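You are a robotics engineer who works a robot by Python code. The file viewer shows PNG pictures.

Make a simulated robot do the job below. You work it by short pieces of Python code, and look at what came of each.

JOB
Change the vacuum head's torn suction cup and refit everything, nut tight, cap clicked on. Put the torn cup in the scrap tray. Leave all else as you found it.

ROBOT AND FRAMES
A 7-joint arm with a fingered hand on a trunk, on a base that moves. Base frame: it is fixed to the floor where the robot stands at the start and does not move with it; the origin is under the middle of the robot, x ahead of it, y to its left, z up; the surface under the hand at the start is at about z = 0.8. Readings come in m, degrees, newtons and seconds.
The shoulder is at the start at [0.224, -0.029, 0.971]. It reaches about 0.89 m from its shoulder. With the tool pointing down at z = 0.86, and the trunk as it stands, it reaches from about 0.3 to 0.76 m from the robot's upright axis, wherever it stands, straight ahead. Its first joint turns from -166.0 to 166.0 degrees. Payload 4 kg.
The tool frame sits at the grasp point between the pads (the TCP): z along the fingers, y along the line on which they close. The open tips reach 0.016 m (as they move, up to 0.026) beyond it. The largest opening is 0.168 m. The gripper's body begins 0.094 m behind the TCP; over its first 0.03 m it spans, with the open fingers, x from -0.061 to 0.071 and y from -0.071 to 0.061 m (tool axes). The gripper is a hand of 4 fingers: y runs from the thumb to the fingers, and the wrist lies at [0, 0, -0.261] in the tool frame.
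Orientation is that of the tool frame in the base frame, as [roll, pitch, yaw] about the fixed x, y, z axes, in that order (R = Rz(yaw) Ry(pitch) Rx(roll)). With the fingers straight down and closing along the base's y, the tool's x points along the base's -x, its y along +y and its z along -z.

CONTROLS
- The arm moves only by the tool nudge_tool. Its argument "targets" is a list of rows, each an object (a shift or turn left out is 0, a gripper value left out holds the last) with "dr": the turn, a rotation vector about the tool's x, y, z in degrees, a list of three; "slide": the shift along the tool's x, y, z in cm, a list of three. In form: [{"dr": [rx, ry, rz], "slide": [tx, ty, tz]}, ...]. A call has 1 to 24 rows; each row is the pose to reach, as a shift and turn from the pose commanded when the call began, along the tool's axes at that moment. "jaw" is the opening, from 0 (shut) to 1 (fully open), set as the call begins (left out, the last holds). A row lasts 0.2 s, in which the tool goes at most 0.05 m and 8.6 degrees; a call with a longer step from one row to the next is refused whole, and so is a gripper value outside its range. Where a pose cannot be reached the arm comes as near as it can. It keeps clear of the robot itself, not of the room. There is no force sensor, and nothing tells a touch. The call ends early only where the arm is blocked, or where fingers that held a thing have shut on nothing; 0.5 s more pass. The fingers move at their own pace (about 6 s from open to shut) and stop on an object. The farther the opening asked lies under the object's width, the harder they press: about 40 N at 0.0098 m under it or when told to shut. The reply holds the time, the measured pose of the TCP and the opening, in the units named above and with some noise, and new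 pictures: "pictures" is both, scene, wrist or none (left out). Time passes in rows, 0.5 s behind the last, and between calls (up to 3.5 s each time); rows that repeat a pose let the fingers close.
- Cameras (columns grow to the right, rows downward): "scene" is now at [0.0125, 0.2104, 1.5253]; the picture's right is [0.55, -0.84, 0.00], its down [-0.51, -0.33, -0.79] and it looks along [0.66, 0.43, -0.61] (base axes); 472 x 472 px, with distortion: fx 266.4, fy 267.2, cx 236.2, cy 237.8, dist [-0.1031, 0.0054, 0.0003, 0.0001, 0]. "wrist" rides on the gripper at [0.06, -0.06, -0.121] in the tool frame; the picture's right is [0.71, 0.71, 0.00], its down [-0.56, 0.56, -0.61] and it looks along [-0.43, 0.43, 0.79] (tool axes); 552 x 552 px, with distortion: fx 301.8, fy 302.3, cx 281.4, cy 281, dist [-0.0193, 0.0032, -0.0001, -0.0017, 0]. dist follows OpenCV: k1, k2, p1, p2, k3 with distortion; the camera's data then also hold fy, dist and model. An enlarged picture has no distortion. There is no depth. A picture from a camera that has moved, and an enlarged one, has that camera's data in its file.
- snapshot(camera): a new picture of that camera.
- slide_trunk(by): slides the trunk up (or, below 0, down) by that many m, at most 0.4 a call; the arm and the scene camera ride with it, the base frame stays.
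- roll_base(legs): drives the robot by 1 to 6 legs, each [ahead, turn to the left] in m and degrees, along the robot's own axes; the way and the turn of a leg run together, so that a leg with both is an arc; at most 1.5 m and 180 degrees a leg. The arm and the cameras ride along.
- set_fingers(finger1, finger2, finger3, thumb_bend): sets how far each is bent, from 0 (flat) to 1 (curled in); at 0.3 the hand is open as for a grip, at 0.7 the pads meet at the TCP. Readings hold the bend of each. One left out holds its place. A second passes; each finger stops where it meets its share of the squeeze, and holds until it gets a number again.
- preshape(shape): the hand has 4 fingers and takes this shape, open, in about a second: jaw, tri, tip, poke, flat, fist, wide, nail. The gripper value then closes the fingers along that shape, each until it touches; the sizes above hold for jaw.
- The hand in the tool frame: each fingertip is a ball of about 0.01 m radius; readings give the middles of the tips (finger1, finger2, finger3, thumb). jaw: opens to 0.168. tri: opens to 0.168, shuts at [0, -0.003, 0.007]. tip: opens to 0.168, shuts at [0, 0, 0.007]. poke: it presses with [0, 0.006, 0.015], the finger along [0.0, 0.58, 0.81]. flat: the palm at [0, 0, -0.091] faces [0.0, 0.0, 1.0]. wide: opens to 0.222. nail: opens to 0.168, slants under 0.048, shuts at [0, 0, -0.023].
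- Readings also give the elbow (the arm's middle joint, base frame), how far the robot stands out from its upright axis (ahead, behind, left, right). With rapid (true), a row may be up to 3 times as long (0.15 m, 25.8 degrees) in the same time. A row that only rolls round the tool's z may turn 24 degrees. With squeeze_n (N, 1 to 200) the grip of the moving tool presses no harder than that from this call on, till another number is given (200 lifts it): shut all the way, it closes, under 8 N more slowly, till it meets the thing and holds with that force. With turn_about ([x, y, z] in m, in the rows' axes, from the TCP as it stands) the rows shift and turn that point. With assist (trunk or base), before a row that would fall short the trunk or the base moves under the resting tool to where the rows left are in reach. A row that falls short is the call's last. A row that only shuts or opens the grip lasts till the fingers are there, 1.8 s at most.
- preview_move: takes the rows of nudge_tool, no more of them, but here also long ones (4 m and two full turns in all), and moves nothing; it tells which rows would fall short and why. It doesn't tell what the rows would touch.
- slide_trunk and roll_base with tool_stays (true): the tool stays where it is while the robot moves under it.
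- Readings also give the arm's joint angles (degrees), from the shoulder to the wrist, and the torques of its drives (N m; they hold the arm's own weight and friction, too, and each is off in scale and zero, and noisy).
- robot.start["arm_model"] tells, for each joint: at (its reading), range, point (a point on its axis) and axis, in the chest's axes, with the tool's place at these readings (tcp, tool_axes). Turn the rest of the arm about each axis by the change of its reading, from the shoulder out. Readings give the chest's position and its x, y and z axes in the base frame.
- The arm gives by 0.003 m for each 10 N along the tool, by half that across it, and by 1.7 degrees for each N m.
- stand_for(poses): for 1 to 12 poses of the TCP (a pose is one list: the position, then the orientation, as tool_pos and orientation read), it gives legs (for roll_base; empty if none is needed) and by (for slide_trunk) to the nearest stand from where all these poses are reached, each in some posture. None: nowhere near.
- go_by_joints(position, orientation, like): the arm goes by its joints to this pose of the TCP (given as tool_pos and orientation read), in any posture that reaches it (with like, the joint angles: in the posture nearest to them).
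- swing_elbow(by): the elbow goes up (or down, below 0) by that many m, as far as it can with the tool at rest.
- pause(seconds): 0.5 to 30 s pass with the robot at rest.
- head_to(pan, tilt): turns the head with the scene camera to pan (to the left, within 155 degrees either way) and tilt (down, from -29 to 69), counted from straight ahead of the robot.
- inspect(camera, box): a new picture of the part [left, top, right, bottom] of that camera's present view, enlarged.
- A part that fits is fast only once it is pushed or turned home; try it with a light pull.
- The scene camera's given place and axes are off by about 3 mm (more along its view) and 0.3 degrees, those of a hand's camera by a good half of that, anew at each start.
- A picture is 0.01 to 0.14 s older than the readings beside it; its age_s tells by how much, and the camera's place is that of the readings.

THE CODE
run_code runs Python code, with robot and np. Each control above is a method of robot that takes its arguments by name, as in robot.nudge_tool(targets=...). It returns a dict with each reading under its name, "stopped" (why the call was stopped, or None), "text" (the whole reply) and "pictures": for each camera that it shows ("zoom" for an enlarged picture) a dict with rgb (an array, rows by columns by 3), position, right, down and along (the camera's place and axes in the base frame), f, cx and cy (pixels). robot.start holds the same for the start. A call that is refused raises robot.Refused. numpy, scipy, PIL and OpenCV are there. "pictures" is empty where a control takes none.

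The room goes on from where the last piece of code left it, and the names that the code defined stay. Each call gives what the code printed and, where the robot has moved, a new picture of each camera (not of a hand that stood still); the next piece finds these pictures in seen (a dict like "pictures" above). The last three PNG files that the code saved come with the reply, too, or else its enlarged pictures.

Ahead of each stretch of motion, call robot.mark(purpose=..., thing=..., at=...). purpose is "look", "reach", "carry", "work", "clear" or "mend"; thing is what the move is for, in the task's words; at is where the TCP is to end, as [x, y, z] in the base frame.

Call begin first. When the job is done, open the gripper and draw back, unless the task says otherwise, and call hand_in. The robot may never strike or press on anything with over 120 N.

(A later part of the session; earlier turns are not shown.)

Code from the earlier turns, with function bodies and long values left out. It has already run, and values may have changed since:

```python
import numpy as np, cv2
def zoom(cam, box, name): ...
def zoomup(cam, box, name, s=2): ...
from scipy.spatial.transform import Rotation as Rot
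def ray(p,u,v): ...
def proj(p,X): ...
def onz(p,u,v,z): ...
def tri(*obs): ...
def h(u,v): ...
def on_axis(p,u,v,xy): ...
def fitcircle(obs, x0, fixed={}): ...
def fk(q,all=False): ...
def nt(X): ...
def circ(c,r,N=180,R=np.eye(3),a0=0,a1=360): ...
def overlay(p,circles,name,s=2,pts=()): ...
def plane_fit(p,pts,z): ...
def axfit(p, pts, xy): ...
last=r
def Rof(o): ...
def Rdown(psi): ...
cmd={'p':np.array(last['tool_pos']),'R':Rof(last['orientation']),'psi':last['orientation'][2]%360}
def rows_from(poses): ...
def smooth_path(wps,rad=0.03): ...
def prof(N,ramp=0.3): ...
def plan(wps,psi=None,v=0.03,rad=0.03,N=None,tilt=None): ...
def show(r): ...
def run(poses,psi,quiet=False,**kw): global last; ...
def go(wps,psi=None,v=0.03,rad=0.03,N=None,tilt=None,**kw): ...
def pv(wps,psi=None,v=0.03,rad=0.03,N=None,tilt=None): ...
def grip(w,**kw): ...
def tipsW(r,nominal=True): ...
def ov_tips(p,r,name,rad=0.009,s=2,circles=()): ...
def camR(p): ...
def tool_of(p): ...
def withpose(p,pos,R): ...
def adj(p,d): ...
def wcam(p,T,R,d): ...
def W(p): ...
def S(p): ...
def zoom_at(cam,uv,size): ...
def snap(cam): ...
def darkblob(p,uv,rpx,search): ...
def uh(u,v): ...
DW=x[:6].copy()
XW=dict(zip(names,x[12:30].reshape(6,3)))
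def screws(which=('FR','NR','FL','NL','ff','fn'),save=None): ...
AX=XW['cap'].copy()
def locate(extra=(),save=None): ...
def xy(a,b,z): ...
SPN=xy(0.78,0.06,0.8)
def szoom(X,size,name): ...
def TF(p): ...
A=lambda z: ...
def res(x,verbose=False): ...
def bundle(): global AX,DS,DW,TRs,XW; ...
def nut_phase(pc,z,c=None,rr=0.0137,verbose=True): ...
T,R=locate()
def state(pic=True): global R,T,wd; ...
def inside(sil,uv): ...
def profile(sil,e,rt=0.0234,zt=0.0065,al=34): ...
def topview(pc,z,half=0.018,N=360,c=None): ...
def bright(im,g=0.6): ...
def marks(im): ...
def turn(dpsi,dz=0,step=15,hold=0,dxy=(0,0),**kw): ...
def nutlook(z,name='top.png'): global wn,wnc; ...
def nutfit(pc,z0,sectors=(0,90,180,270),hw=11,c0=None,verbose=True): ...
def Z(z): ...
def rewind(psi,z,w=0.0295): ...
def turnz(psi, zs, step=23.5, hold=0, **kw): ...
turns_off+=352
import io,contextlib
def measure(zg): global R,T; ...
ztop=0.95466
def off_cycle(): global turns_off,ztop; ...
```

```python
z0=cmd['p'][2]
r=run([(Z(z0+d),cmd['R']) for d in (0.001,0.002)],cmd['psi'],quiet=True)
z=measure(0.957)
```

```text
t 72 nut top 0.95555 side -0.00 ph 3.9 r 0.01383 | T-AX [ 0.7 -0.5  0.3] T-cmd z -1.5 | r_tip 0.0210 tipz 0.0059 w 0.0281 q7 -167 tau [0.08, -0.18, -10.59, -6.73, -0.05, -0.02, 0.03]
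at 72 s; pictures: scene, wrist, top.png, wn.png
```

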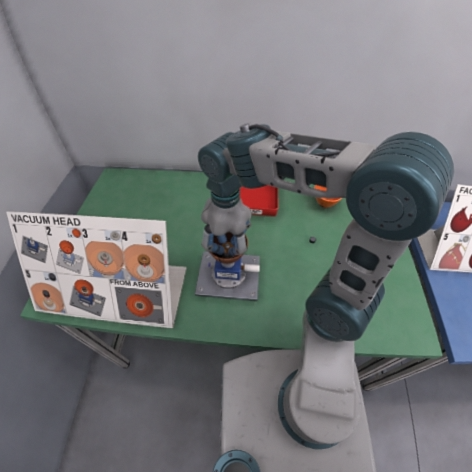

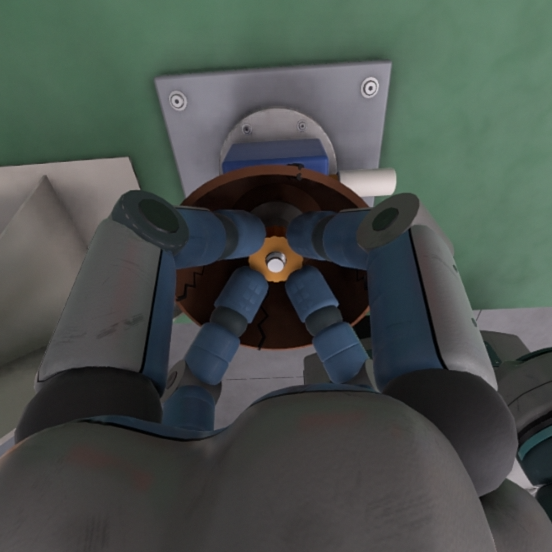

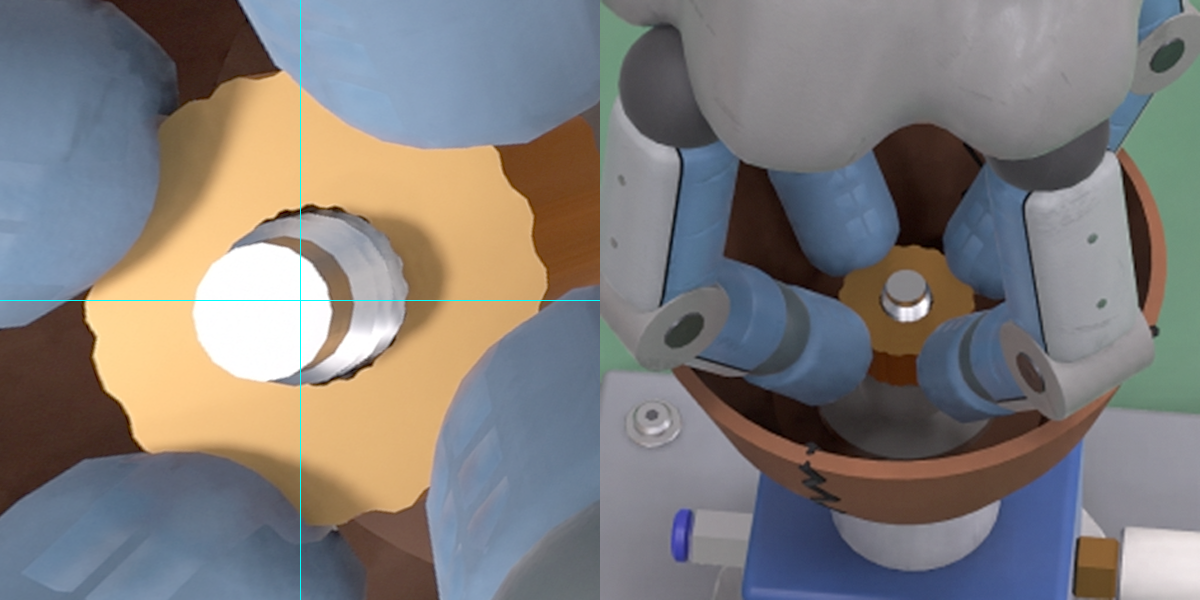

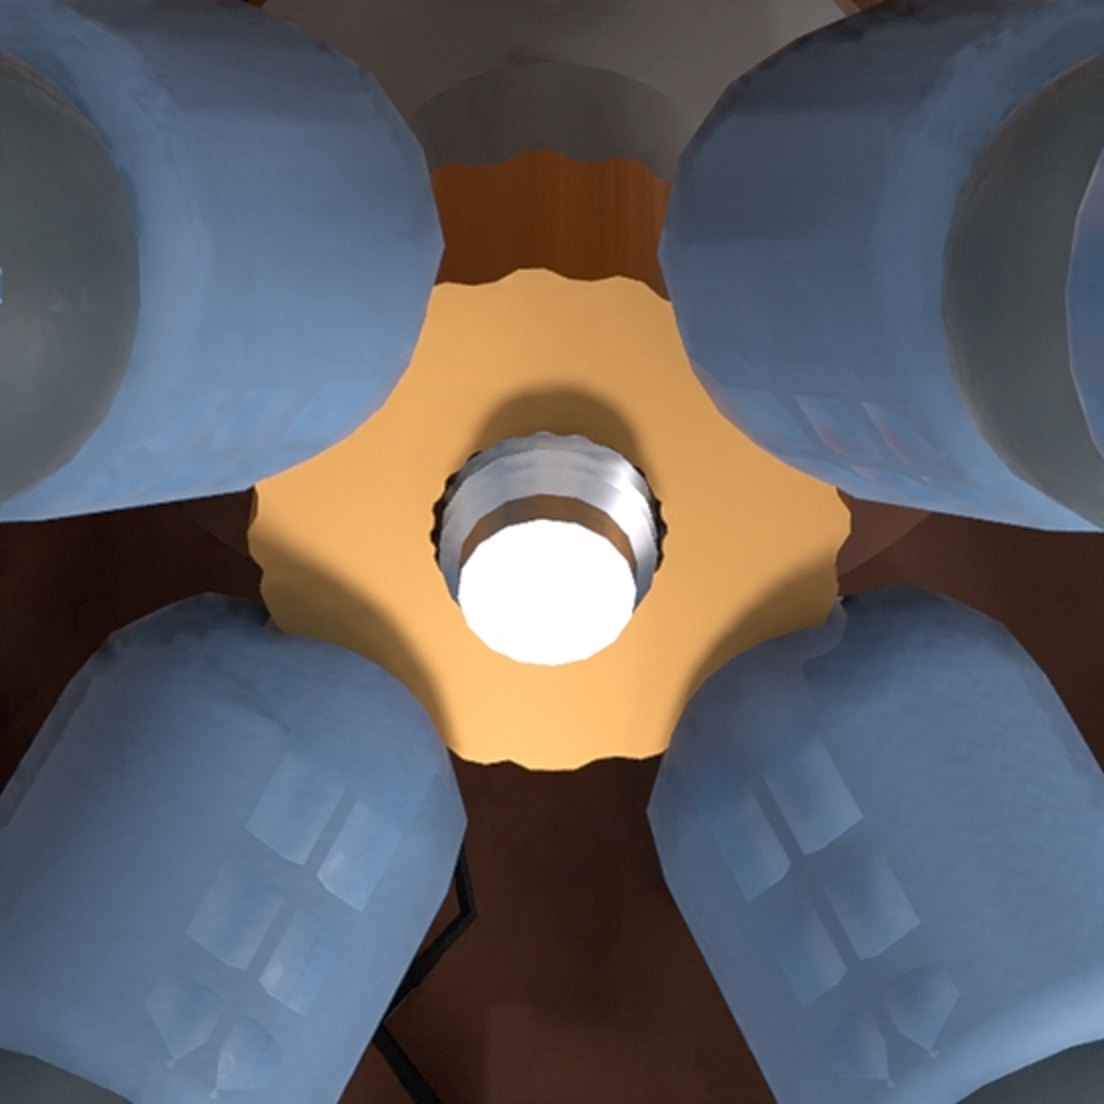

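```python
def scene_cal(p=None):
    # re-register the scene camera on the plate's screws (small sway of the mast)
    f=snap('scene');ob=[]
    pz=zoom_at('scene',proj(S(f),A(0.817))[0],78)
    for nm in ('FR','NR','FL','NL'):
        b=darkblob(pz,proj(S(pz),XW[nm])[0],3.2,3)
        if b and 0.6<b[3]<1.4: ob.append(np.array(b[:2])-proj(S(pz),XW[nm])[0])
    return (np.median(ob,0)/pz['f'] if ob else np.zeros(2))
def Sc(p):
    d=scene_cal();q=S(p);q['cx']=q['cx']+d[0]*q['f'];q['cy']=q['cy']+d[1]*q['f'];return q
def measure(zg):
    global T,R,phase
    with contextlib.redirect_stdout(io.StringIO()):
        T,R=locate()
    s=nutlook(zg);x=nutfit(wnc,zg,verbose=False);ft=np.array(last['fingertips'])
    off=(cmd['psi']+45-211.6+45)%90-45
    try: xs=nutfit(Sc(s),zg,sectors=[off+k*90 for k in range(4)],verbose=False)
    except Exception as e: xs=x
    phase=np.degrees(x[2])%18
    print('t %.0f nut top %.5f (scene %.5f r %.4f) side %.2f ph %.1f r %.5f | T-AX %s T-cmd z %.1f | r_tip %.4f tipz %.4f w %.4f q7 %.0f yaw %.1f tau %s'%(last['clock'],x[0],xs[0],xs[3],x[1]*1e3,phase,x[3],np.round((T-AX)*1e3,1),(T-cmd['p'])[2]*1e3,np.linalg.norm(ft[:,:2],axis=1).mean(),ft[:,2].mean(),last['width'],last['joint angles'][6],last['orientation'][2],last['joint torques']))
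    return (x[0]+xs[0])/2 if abs(x[0]-xs[0])<0.002 else x[0]
ztop=measure(0.956)
for i in range(3):
    if not off_cycle(): print('check');break
```

```text
t 72 nut top 0.95554 (scene 0.95558 r 0.0139) side -0.01 ph 3.9 r 0.01382 | T-AX [ 0.6 -0.5  0.3] T-cmd z -1.5 | r_tip 0.0210 tipz 0.0059 w 0.0281 q7 -167 yaw -25.3 tau [0.08, -0.18, -10.59, -6.73, -0.05, -0.02, 0.03]
t 82 nut top 0.95574 (scene 0.95576 r 0.0138) side 0.09 ph 2.5 r 0.01379 | T-AX [-0.3 -0.7 -0.1] T-cmd z -0.7 | r_tip 0.0207 tipz 0.0051 w 0.0316 q7 -167 yaw -25.2 tau [0.1, -0.04, -9.0, -5.94, 0.0, -0.37, 0.01]
check
at 82 s; pictures: scene, wrist, top.png, wn.png
```

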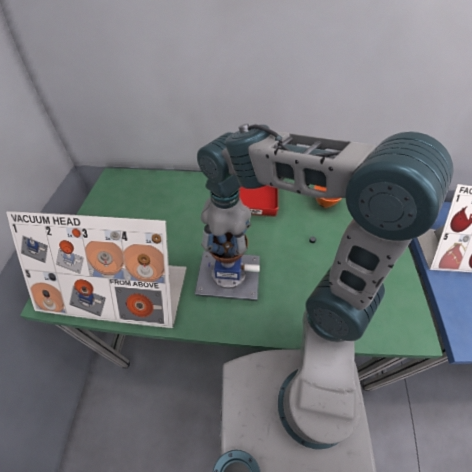

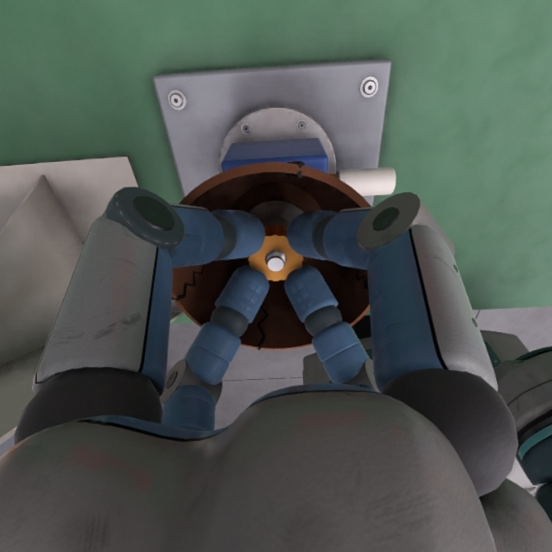

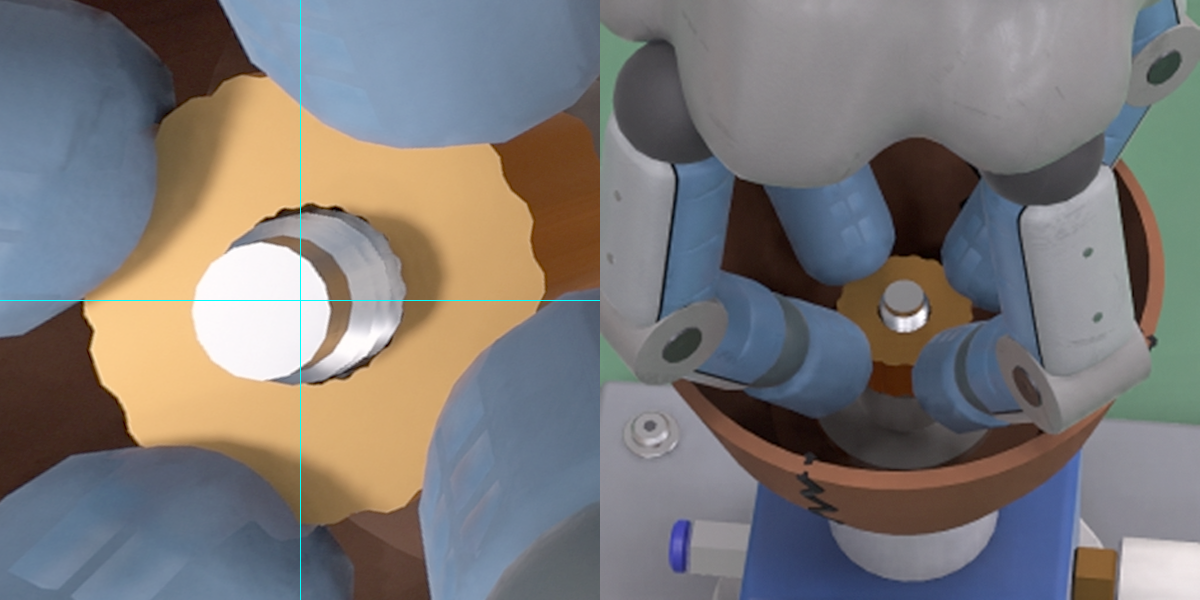

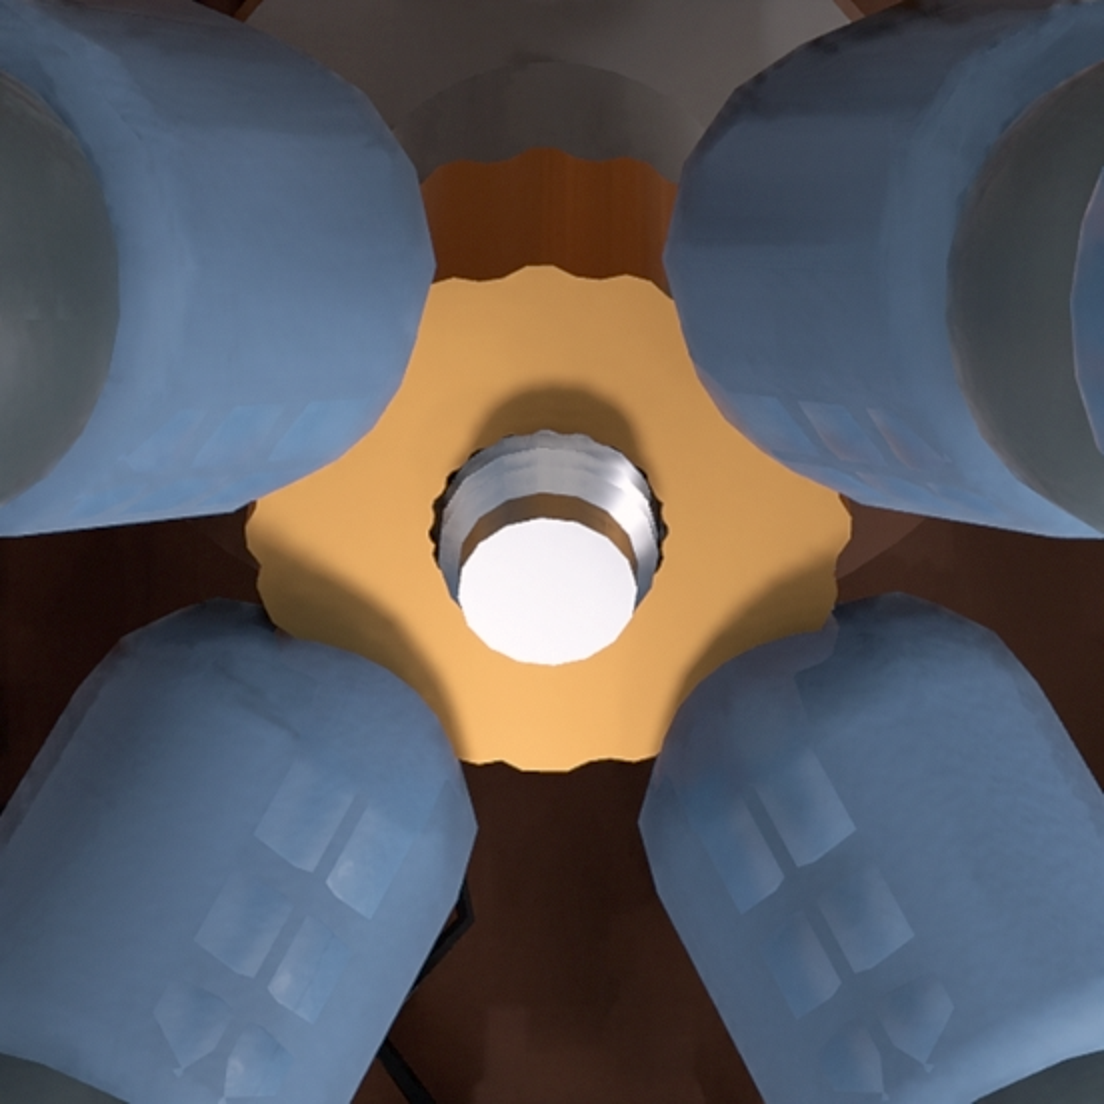

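```python
def off_cycle(check=False):
    global ztop,turns_off
    wopen=max(0.033,last['width']+0.005)
    zg=ztop+0.003;zr=max(zg,0.9603+(wopen-0.029)*0.62)
    r=turnz(-18,[(0.08,zr),(0.9,zr),(1,max(zg,zr-0.001))],hold=1,jaw=wopen/0.168,squeeze_n=8,quiet=True)
    if r['stopped']: return False
    if check: measure(ztop)
    r=run([(Z(zg),cmd['R'])]*2,cmd['psi'],jaw=0.015/0.168,squeeze_n=7,quiet=True)
    if check: measure(ztop)
    if np.linalg.norm(np.array(last['fingertips'])[:,:2],axis=1).mean()<0.019: print('slid');return False
    r=turnz(334.6,[(1,zg+0.002)],step=23,quiet=True)
    z=measure(ztop+0.0015);d=z-ztop;ztop=z
    return (not r['stopped']) and 0.0011<d<0.00185
print(off_cycle(True))
```

```text
t 86 nut top 0.95557 (scene 0.95549 r 0.0139) side 0.18 ph 2.6 r 0.01381 | T-AX [ 0.  -0.5  3.9] T-cmd z 0.3 | r_tip 0.0269 tipz 0.0059 w 0.0371 q7 163 yaw -18.0 tau [0.68, -0.31, -4.12, -5.31, -0.14, -0.12, -0.04]
t 87 nut top 0.95561 (scene 0.95563 r 0.0139) side 0.08 ph 2.5 r 0.01380 | T-AX [ 0.  -0.6 -1.4] T-cmd z 0.3 | r_tip 0.0211 tipz 0.0052 w 0.0307 q7 162 yaw -17.7 tau [-0.19, -0.4, -5.43, -5.61, 0.03, -0.09, -0.04]
t 92 nut top 0.95624 (scene 0.95677 r 0.0139) side -0.18 ph 12.6 r 0.01381 | T-AX [ 0.1 -0.9 -0.5] T-cmd z -0.8 | r_tip 0.0212 tipz 0.0053 w 0.0298 q7 -167 yaw -25.3 tau [-0.6, 0.47, -8.49, -5.61, -0.03, -0.03, 0.02]
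False
at 92 s; pictures: scene, wrist, top.png, wn.png
```

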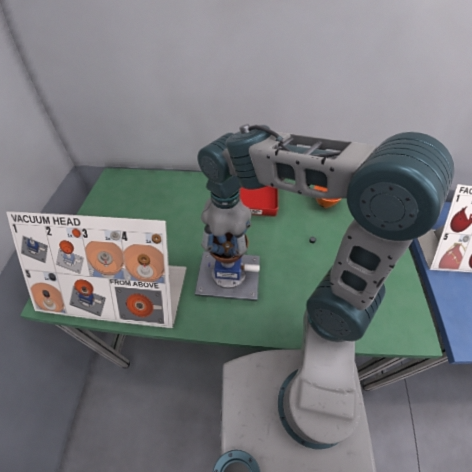

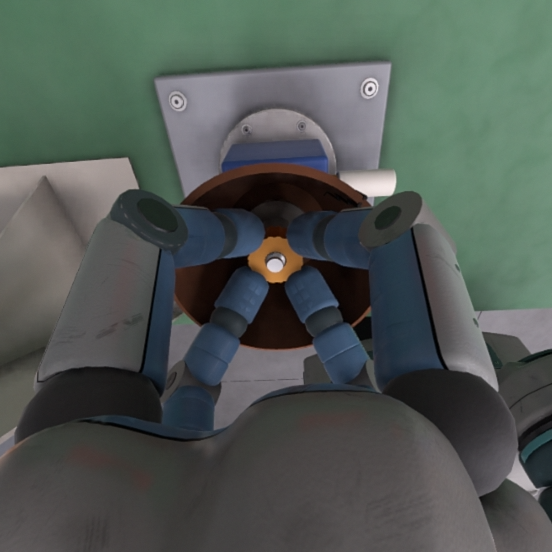

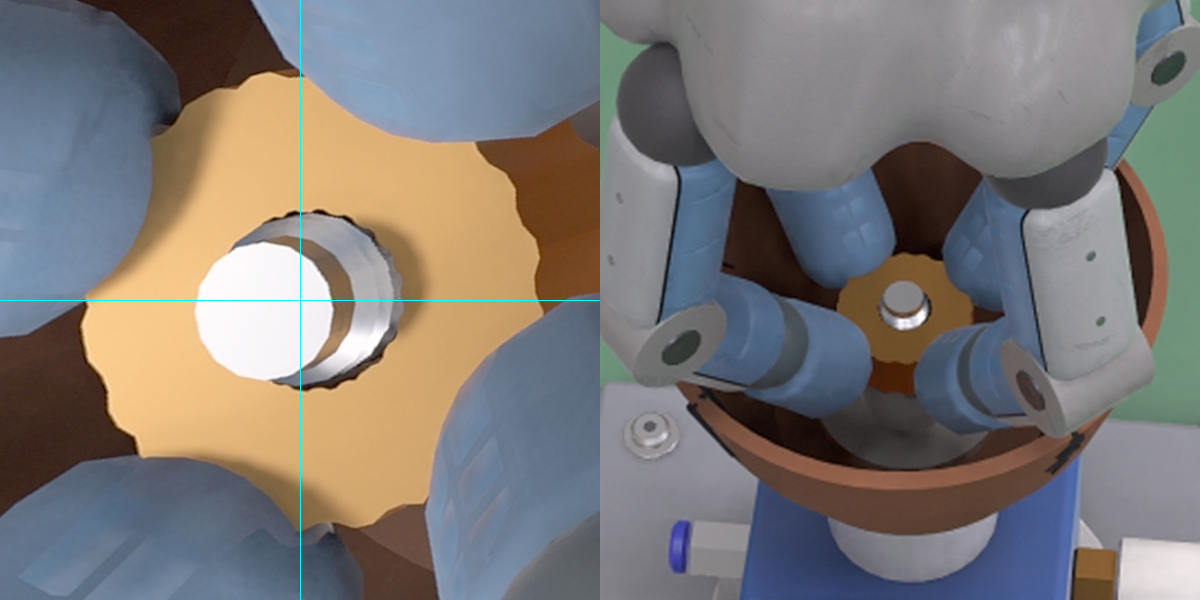

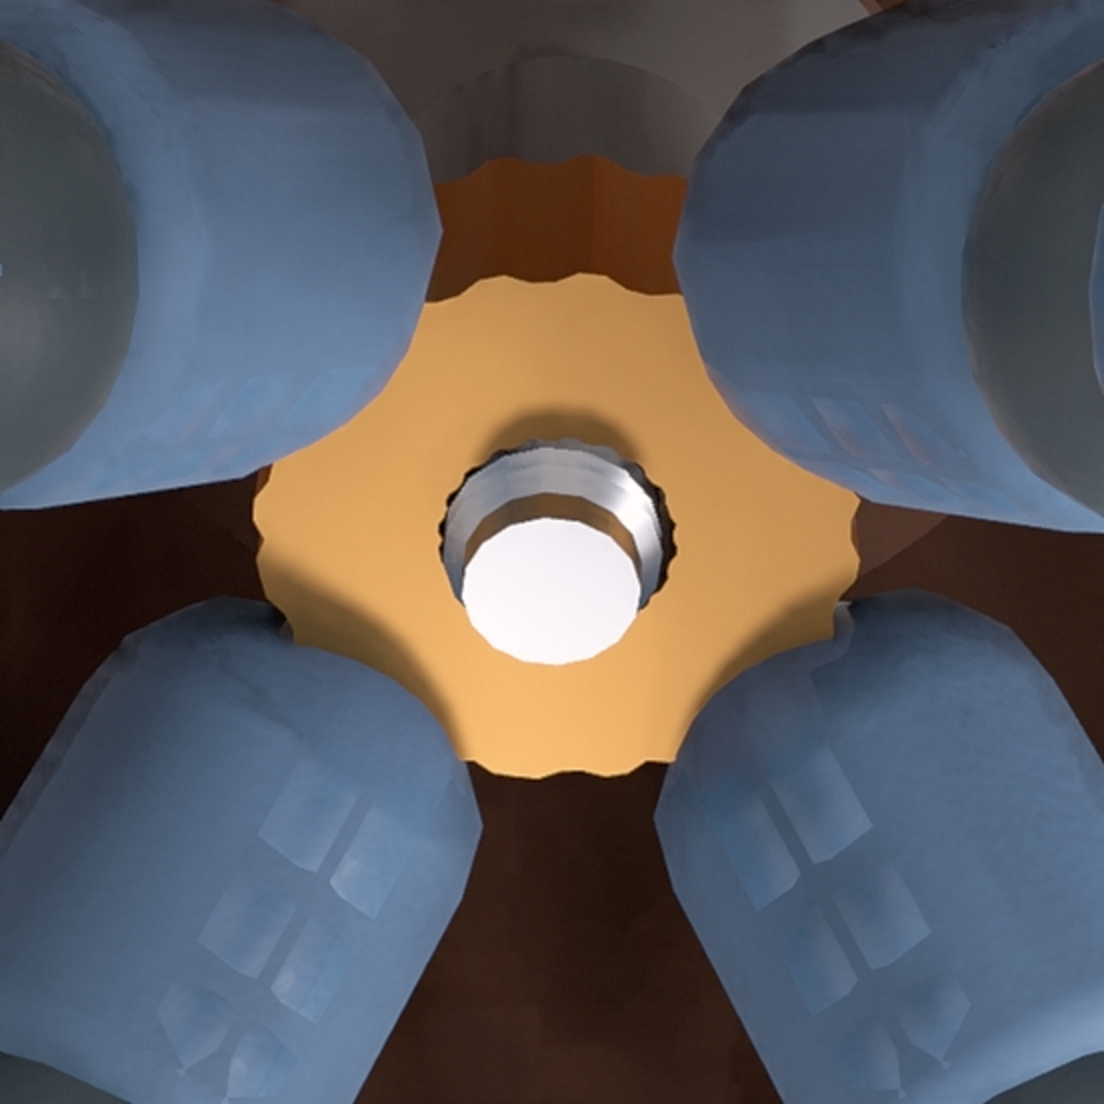

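```python
z0=cmd['p'][2]
r=run([(Z(z0+d)+[0,0.0005,0],cmd['R']) for d in (0.001,0.0025)],cmd['psi'],quiet=True)
z=measure(0.958)
```

```text
t 93 nut top 0.95850 (scene 0.95948 r 0.0138) side 0.67 ph 12.5 r 0.01385 | T-AX [-0.1  0.   2.1] T-cmd z -0.7 | r_tip 0.0212 tipz 0.0053 w 0.0298 q7 -167 yaw -25.4 tau [0.66, -0.29, -9.09, -5.94, -0.11, 0.01, -0.02]
at 93 s; pictures: scene, wrist, top.png, wn.png
```

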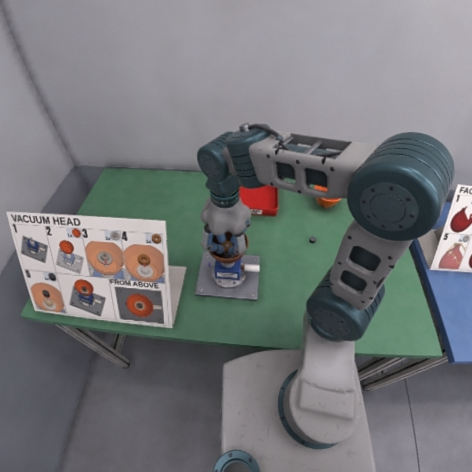

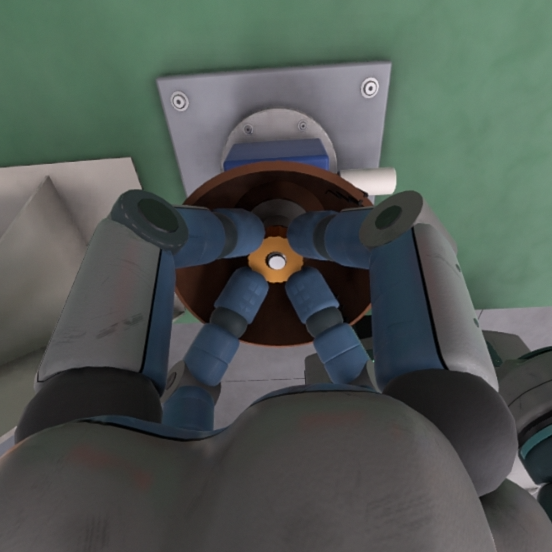

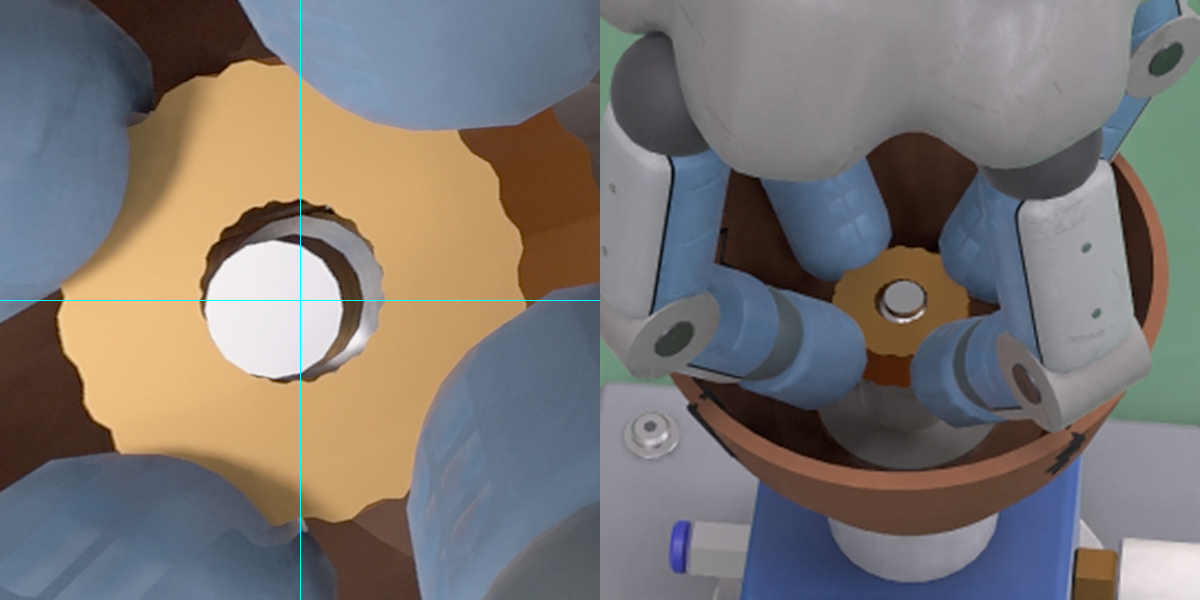

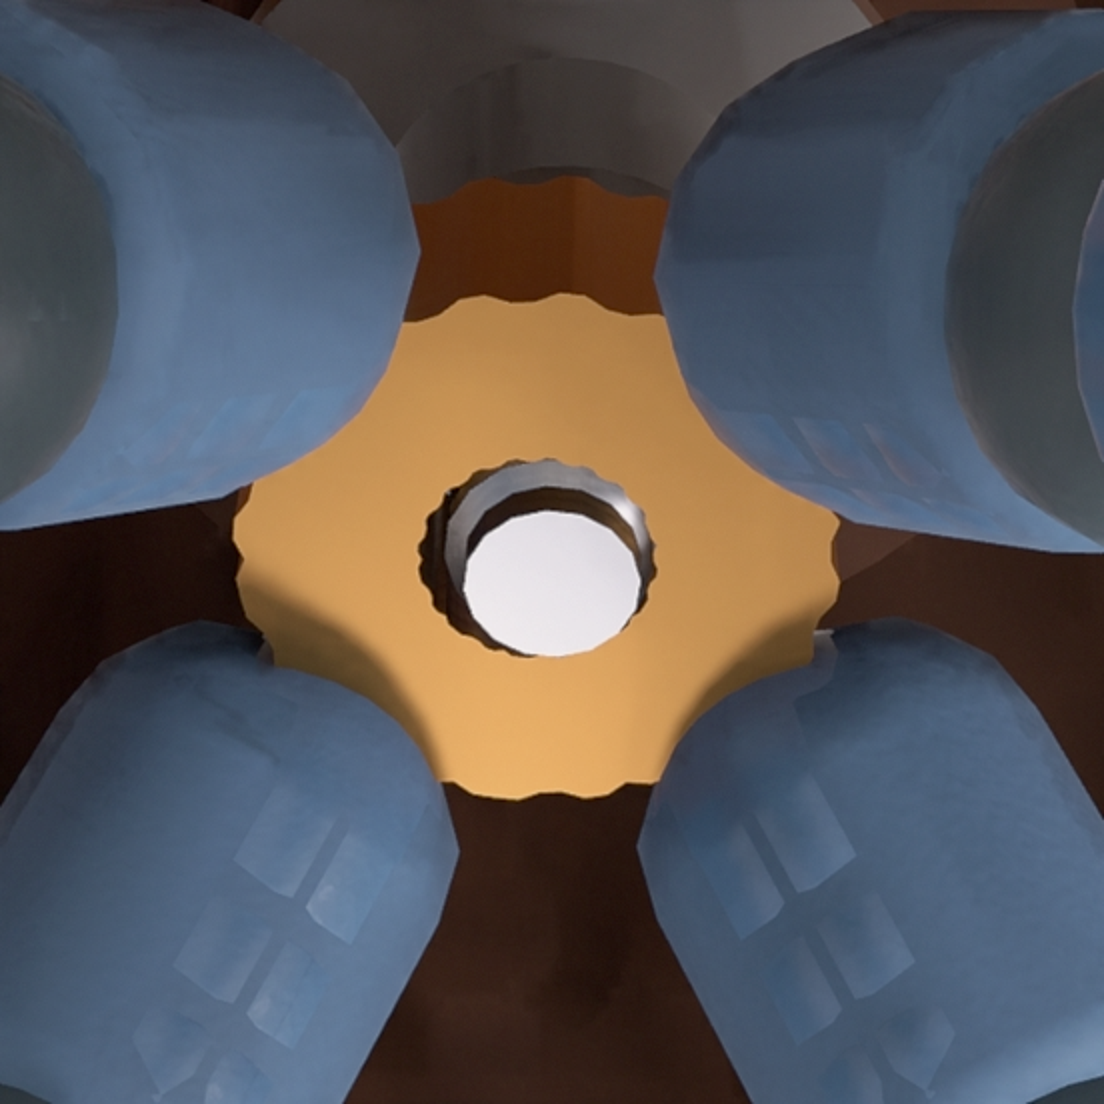

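```python
robot.mark(purpose="carry",thing="nut",at=list(SPN+[0,0,0.017]))
z0=cmd['p'][2]
r=run([(Z(z0+d)+[0.0002,-0.0003,0],cmd['R']) for d in (0.003,0.007,0.011,0.016,0.023)],cmd['psi'],squeeze_n=9)
T,R=locate()
wd=zoomup('wrist',[180,130,380,330],'wd.png')
ft=np.array(last['fingertips']);assert np.linalg.norm(ft[:,:2],axis=1).mean()>0.019
poses,psi=plan([Z(1.018),SPN+[0,0,0.19],SPN+[0,0,0.0168]],250,rad=[0.025,0.13],v=0.035)
print(len(poses),robot.preview_move(targets=rows_from(poses))['text'])
print(np.round([[np.linalg.norm(p[:2]-AX[:2]),p[2]] for p,_ in poses[:10]],3).T)
```

```text
t 94.0 stopped None pos [0.478, 0.4696, 0.9841] ori [-179.7, -0.2, -25.4] cmd [0.4766 0.4682 0.9862] 334.6 w 0.0295
  tips [[0.0212, 0.0004, 0.0053], [-0.0002, 0.0199, 0.0047], [-0.0195, 0.0005, 0.0042], [0.0, -0.0225, 0.0048]] bend [0.65, 0.66, 0.65, 0.63]
  q [13.6, -63.1, -4.1, 115.4, 0.6, 68.6, -167.2] tau [0.07, -0.25, -8.3, -5.71, 0.09, -0.11, -0.01] chest [0.2007, 0.1064, 1.0517]
located by ['FR', 'FL', 'ff'] T-AX mm [ 1.0968  0.116  23.9158] T-cmd [ 0.9621  1.9488 -1.8967] T-read [-0.3907  0.5513  0.2528] tiltz [ 0.2235 -0.0049] res [-0.7 -0.6 -0.   0.4  0.6  0.1]
17 every row is in reach
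fingertips at the last pose, as now bent (base frame): [[0.687, 0.344, 0.812], [0.675, 0.37, 0.812], [0.701, 0.382, 0.812], [0.715, 0.356, 0.812]]
[[0.002 0.002 0.01  0.032 0.061 0.094 0.127 0.16  0.189 0.214]
 [0.99  0.999 1.013 1.014 1.011 1.007 1.003 0.996 0.981 0.959]]
at 94 s; pictures: scene, wrist, wd.png
```

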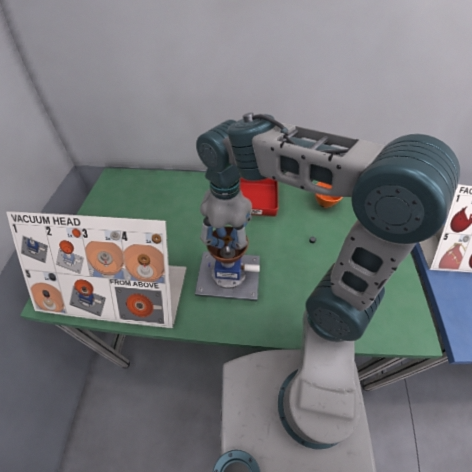

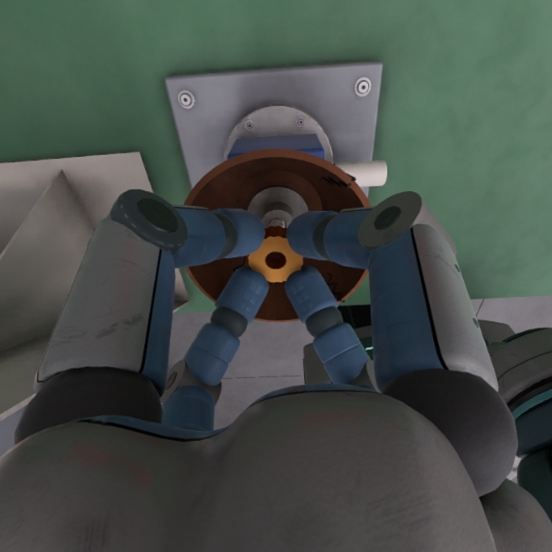

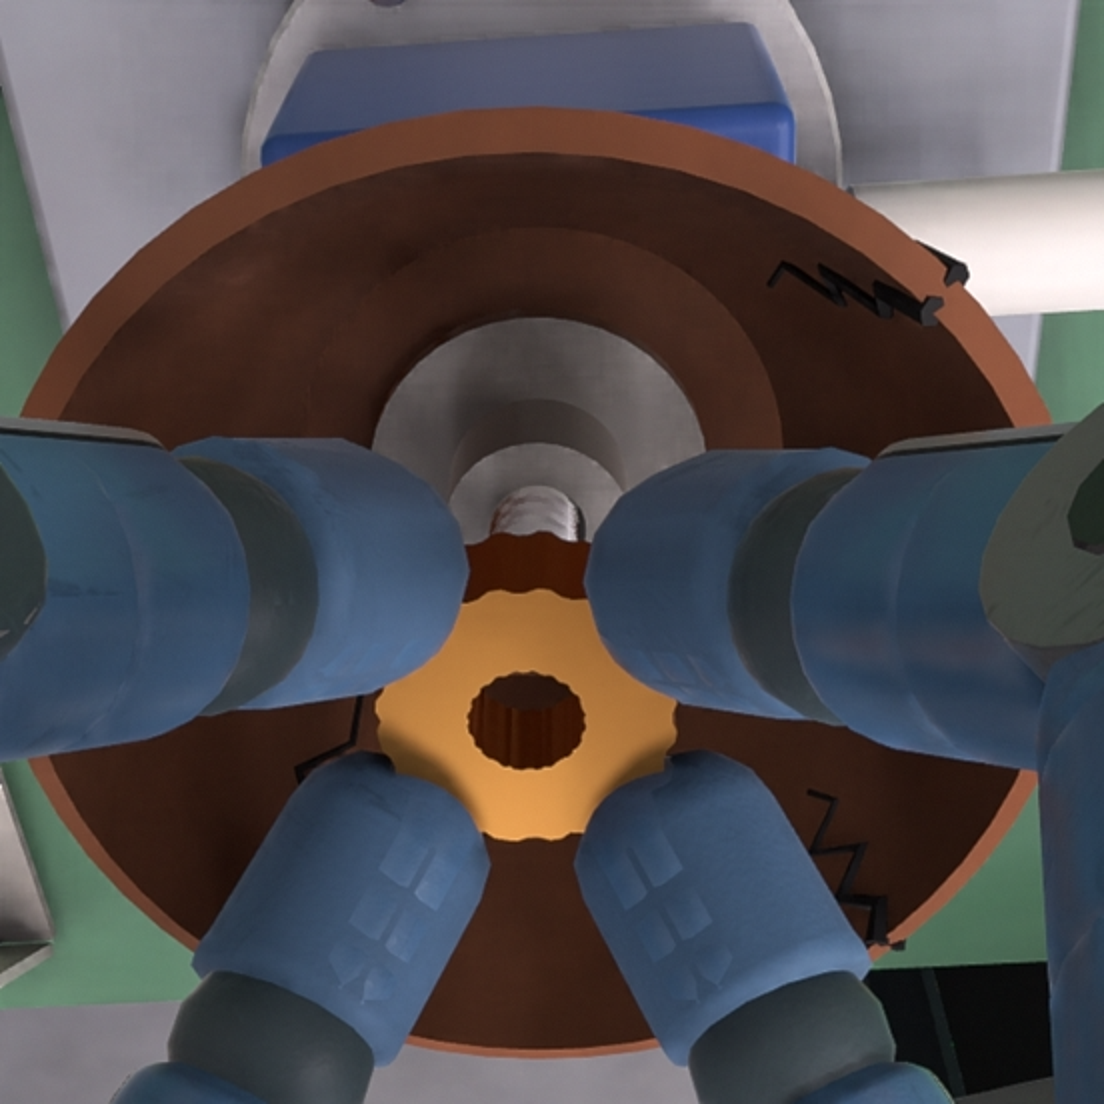

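```python
wdc3=wcam(wd,T,R,DW)
print('flange',axfit(wdc3,[(372,440),(705,445),(540,316),(430,352),(650,352)],AX),'boss top',axfit(wdc3,[(448,497),(625,490),(540,443),(480,460),(595,460)],AX),'boss bot',axfit(wdc3,[(452,470),(622,465),(540,399),(480,420),(595,420)],AX))
r=run(poses,psi)
wd0=zoomup('wrist',[180,130,380,330],'wd0.png')
robot.mark(purpose="clear",thing="nut",at=list(cmd['p']))
r=grip(0.040)
wd=zoomup('wrist',[180,130,380,330],'wd.png')
nutSetCmd=cmd['p'].copy();nutSetPsi=cmd['psi']
sd_=szoom(A(0.945),50,'sd.png')
```

```text
flange (array([0.9273, 0.0201]), np.float64(0.000266116785055233)) boss top (array([0.9405, 0.0109]), np.float64(0.00025298144768712315)) boss bot (array([0.9271, 0.0102]), np.float64(0.0001270043938465056))
t 97.9 stopped None pos [0.6938, 0.3637, 0.8154] ori [-180.0, -0.1, -109.8] cmd [0.6935 0.362  0.8168] 250 w 0.0308
  tips [[0.0212, 0.0004, 0.0053], [-0.0002, 0.0199, 0.0047], [-0.0195, 0.0005, 0.0042], [-0.0004, -0.0207, 0.0051]] bend [0.65, 0.66, 0.65, 0.63]
  q [25.7, -35.8, 24.7, 115.7, 0.2, 39.6, -121.6] tau [0.54, -0.56, -12.88, -3.97, 0.08, -0.33, 0.0] chest [0.2005, 0.1061, 1.0518]
t 99.2 stopped None pos [0.6939, 0.364, 0.8155] ori [-180.0, -0.1, -109.8] cmd [0.6935 0.362  0.8168] 250 w 0.0388
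  tips [[0.0248, -0.0003, 0.005], [-0.0009, 0.0255, 0.0045], [-0.0242, -0.0001, 0.0047], [0.0001, -0.0263, 0.0052]] bend [0.63, 0.63, 0.63, 0.61]
  q [25.7, -35.8, 24.7, 115.7, 0.2, 39.7, -121.7] tau [0.22, -0.32, -12.68, -3.9, 0.12, -0.07, 0.01] chest [0.2006, 0.1062, 1.0517]
at 99 s; pictures: scene, wrist, wd0.png, wd.png, sd.png
```

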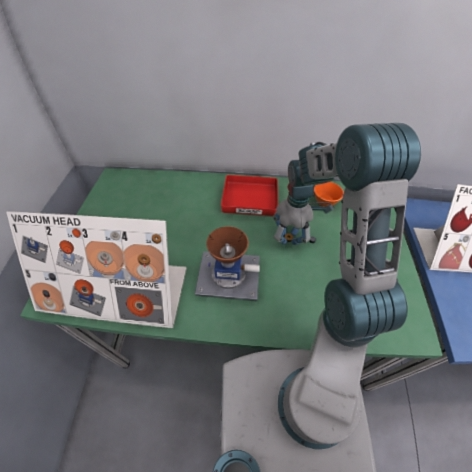

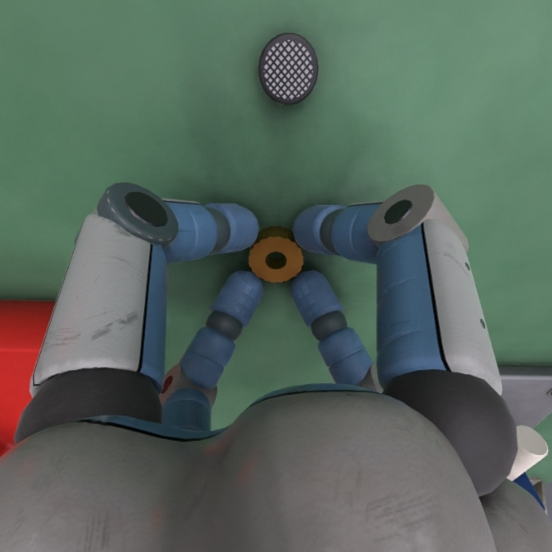

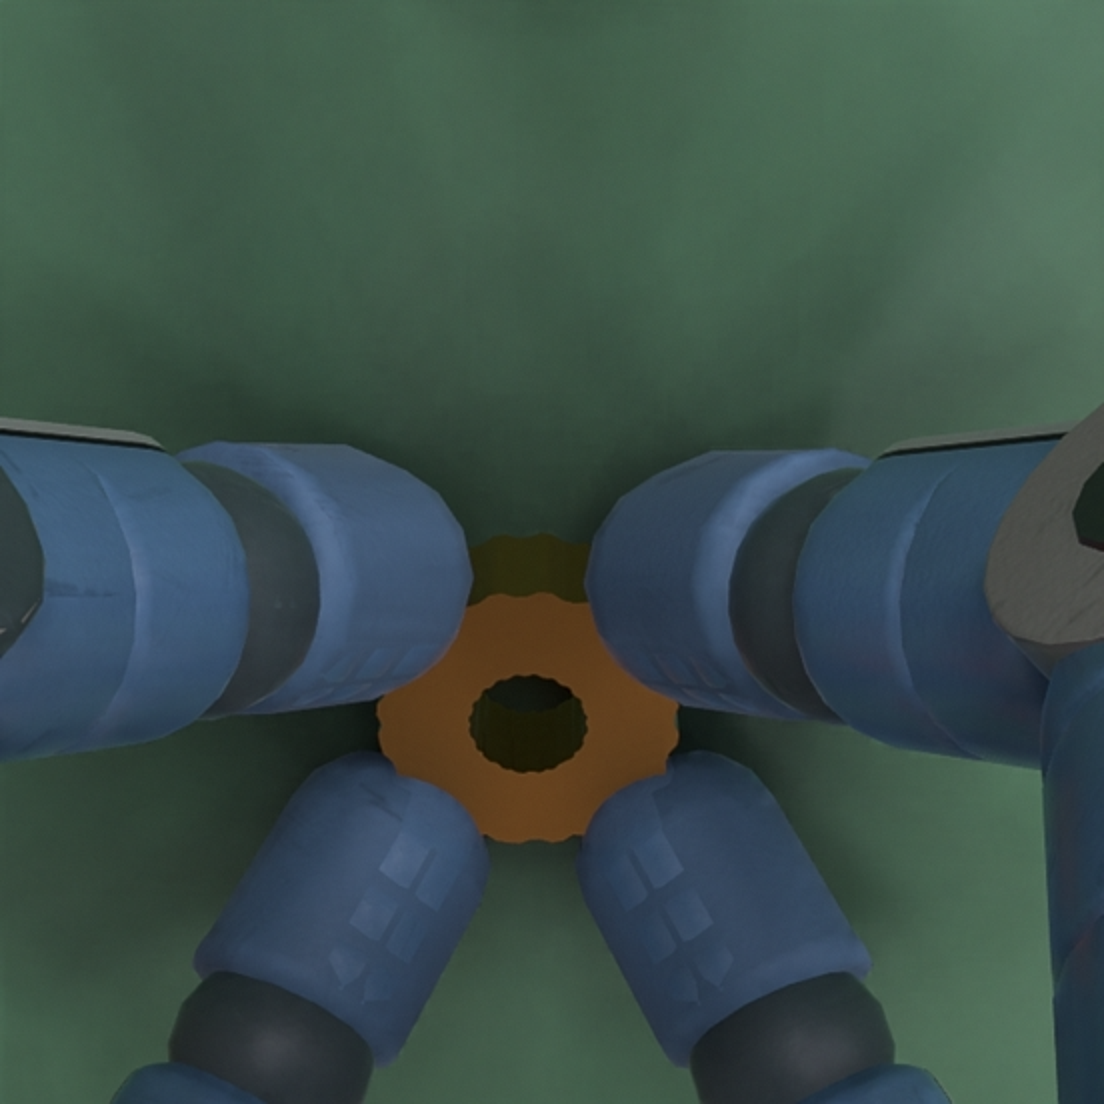

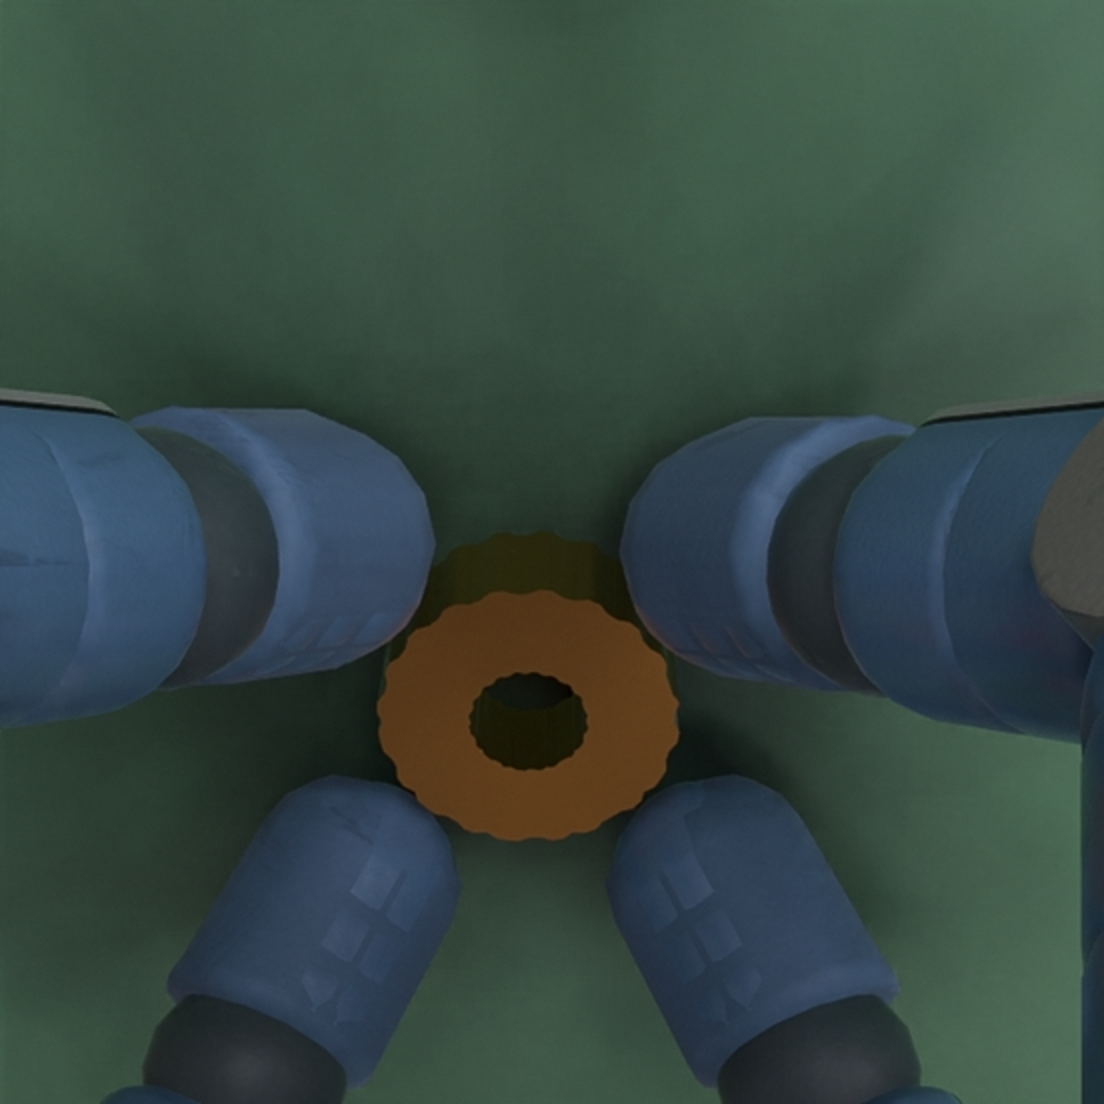

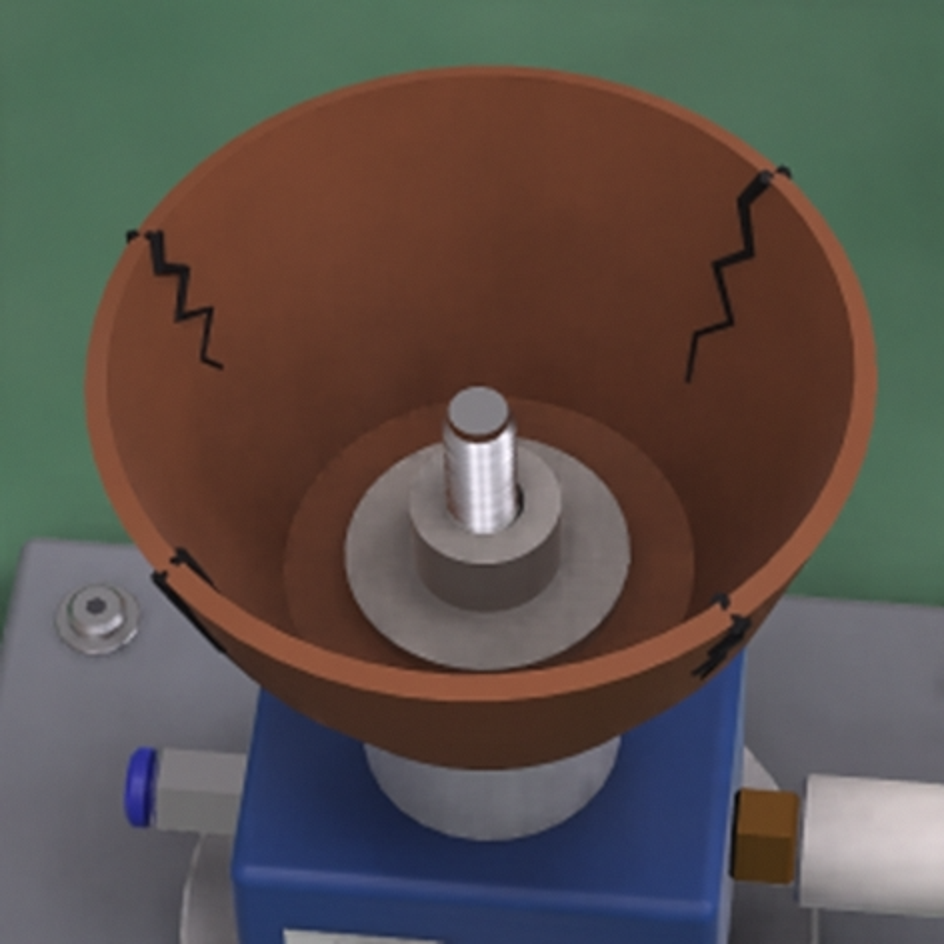

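```python
sc3=Sc(sd_)
WB=onz(sc3,*h(486,508),0.9393);print('boss top centre',(WB-AX)*1000, 'flange',(onz(sc3,*h(487,550),0.9273)-AX)*1000,'stud',(onz(sc3,*h(478,410),0.9604)-AX)*1000)
print(axfit(sc3,[(409,510),(562,507),(486,563),(440,462)],WB),axfit(sc3,[(345,552),(630,548),(487,668)],WB),axfit(sc3,[(417,560),(560,556),(488,610)],WB))
E=np.array([[1,0,0],[0,1,0],[-1,0,0],[0,-1,0]],float)
def finger(e,rt,zt=0.0065):
    b=np.array([0.047,-0.103]);tp=np.array([rt,zt]);d=tp-b;L=np.linalg.norm(d);hh=np.sqrt(max(0.0607**2-L*L/4,0));k=(b+tp)/2+hh*np.array([d[1],-d[0]])/L
    P=np.vstack([np.linspace(b,k,30),np.linspace(k,tp,40)]);return P[:,:1]*e+P[:,1:]*np.array([0,0,1.])
def Rlean(psi,th):
    a=np.radians(psi+45);u=np.array([np.cos(a),np.sin(a),0]);return Rot.from_rotvec(np.cross([0,0,-1],u)*np.radians(th)).as_matrix()@Rdown(psi)
def leanvec(psi,th):
    a=np.radians(psi+45);u=np.array([np.cos(a),np.sin(a),0]);return np.cross([0,0,-1],u)*th
wall_in=np.vstack([np.linspace([0.0287,0.9245],[0.041,0.947],20),np.linspace([0.041,0.947],[0.0493,0.9717],20)])
wall=np.vstack([wall_in,wall_in+[0.0031,-0.001]])
def clear(Tp,Rt,rs,zt=0.0065):
    out=[]
    for e,rt in zip(E,rs):
        P=Tp+finger(e,rt,zt)@Rt.T;q=np.stack([np.linalg.norm(P[:,:2]-AX[:2],axis=1),P[:,2]],1)
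        out.append(np.linalg.norm(q[:,None]-wall[None],axis=2).min())
    return np.array(out)*1000
print('check',clear(A(0.9585),Rdown(0),[0.0234]*4),clear(A(0.956),Rdown(0),[0.0203]*4,0.006))
PIN=np.array([0.0245/2,-0.0245/2,0.0062])
for th in (8,12,16,20,24):
    Rt=Rlean(166.6,th);Tp=A(0.9365)-Rt@PIN
    print(th,'closed',clear(Tp,Rt,[0.0245,0.066,0.066,0.0245]),'open',np.min([clear(Tp+[0,0,dz],Rt,[0.031,0.066,0.066,0.031],0.0055) for dz in np.arange(0,0.08,0.002)],0),'low tip',(Tp+Rt@[-0.066,0,0.007])[2])
```

```text
boss top centre [ -0.7424  -1.1238 -21.1369] flange [  0.2463  -0.3839 -33.1369] stud [ 0.188   0.0515 -0.0369]
(array([0.9401, 0.0102]), np.float64(0.0004151912298553222)) (array([0.9294, 0.02  ]), np.float64(2.1855616356017396e-05)) (array([0.929 , 0.0101]), np.float64(6.48453322593863e-05))
check [10.0042 10.0042 10.0042 10.0042] [10.6019 10.6019 10.6019 10.6019]
8 closed [12.0621 38.9026 38.9026 12.0621] open [ 8.2196 26.3824 26.3824  8.2196] low tip 0.9268016585129969
12 closed [13.2224 40.3176 40.3176 13.2224] open [ 9.5378 25.8073 25.8073  9.5378] low tip 0.9224125550543125
16 closed [14.1295 41.8555 41.8555 14.1295] open [10.636  24.9817 24.9817 10.636 ] low tip 0.9180920842113385
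20 closed [14.7186 43.2157 43.2157 14.7186] open [11.4778 23.915  23.915  11.4778] low tip 0.9138612948837296
24 closed [15.0194 44.0343 44.0343 15.0194] open [12.0461 22.6305 22.6305 12.0461] low tip 0.9097407990518124
at 99 s; pictures: 330_zoom.png
```

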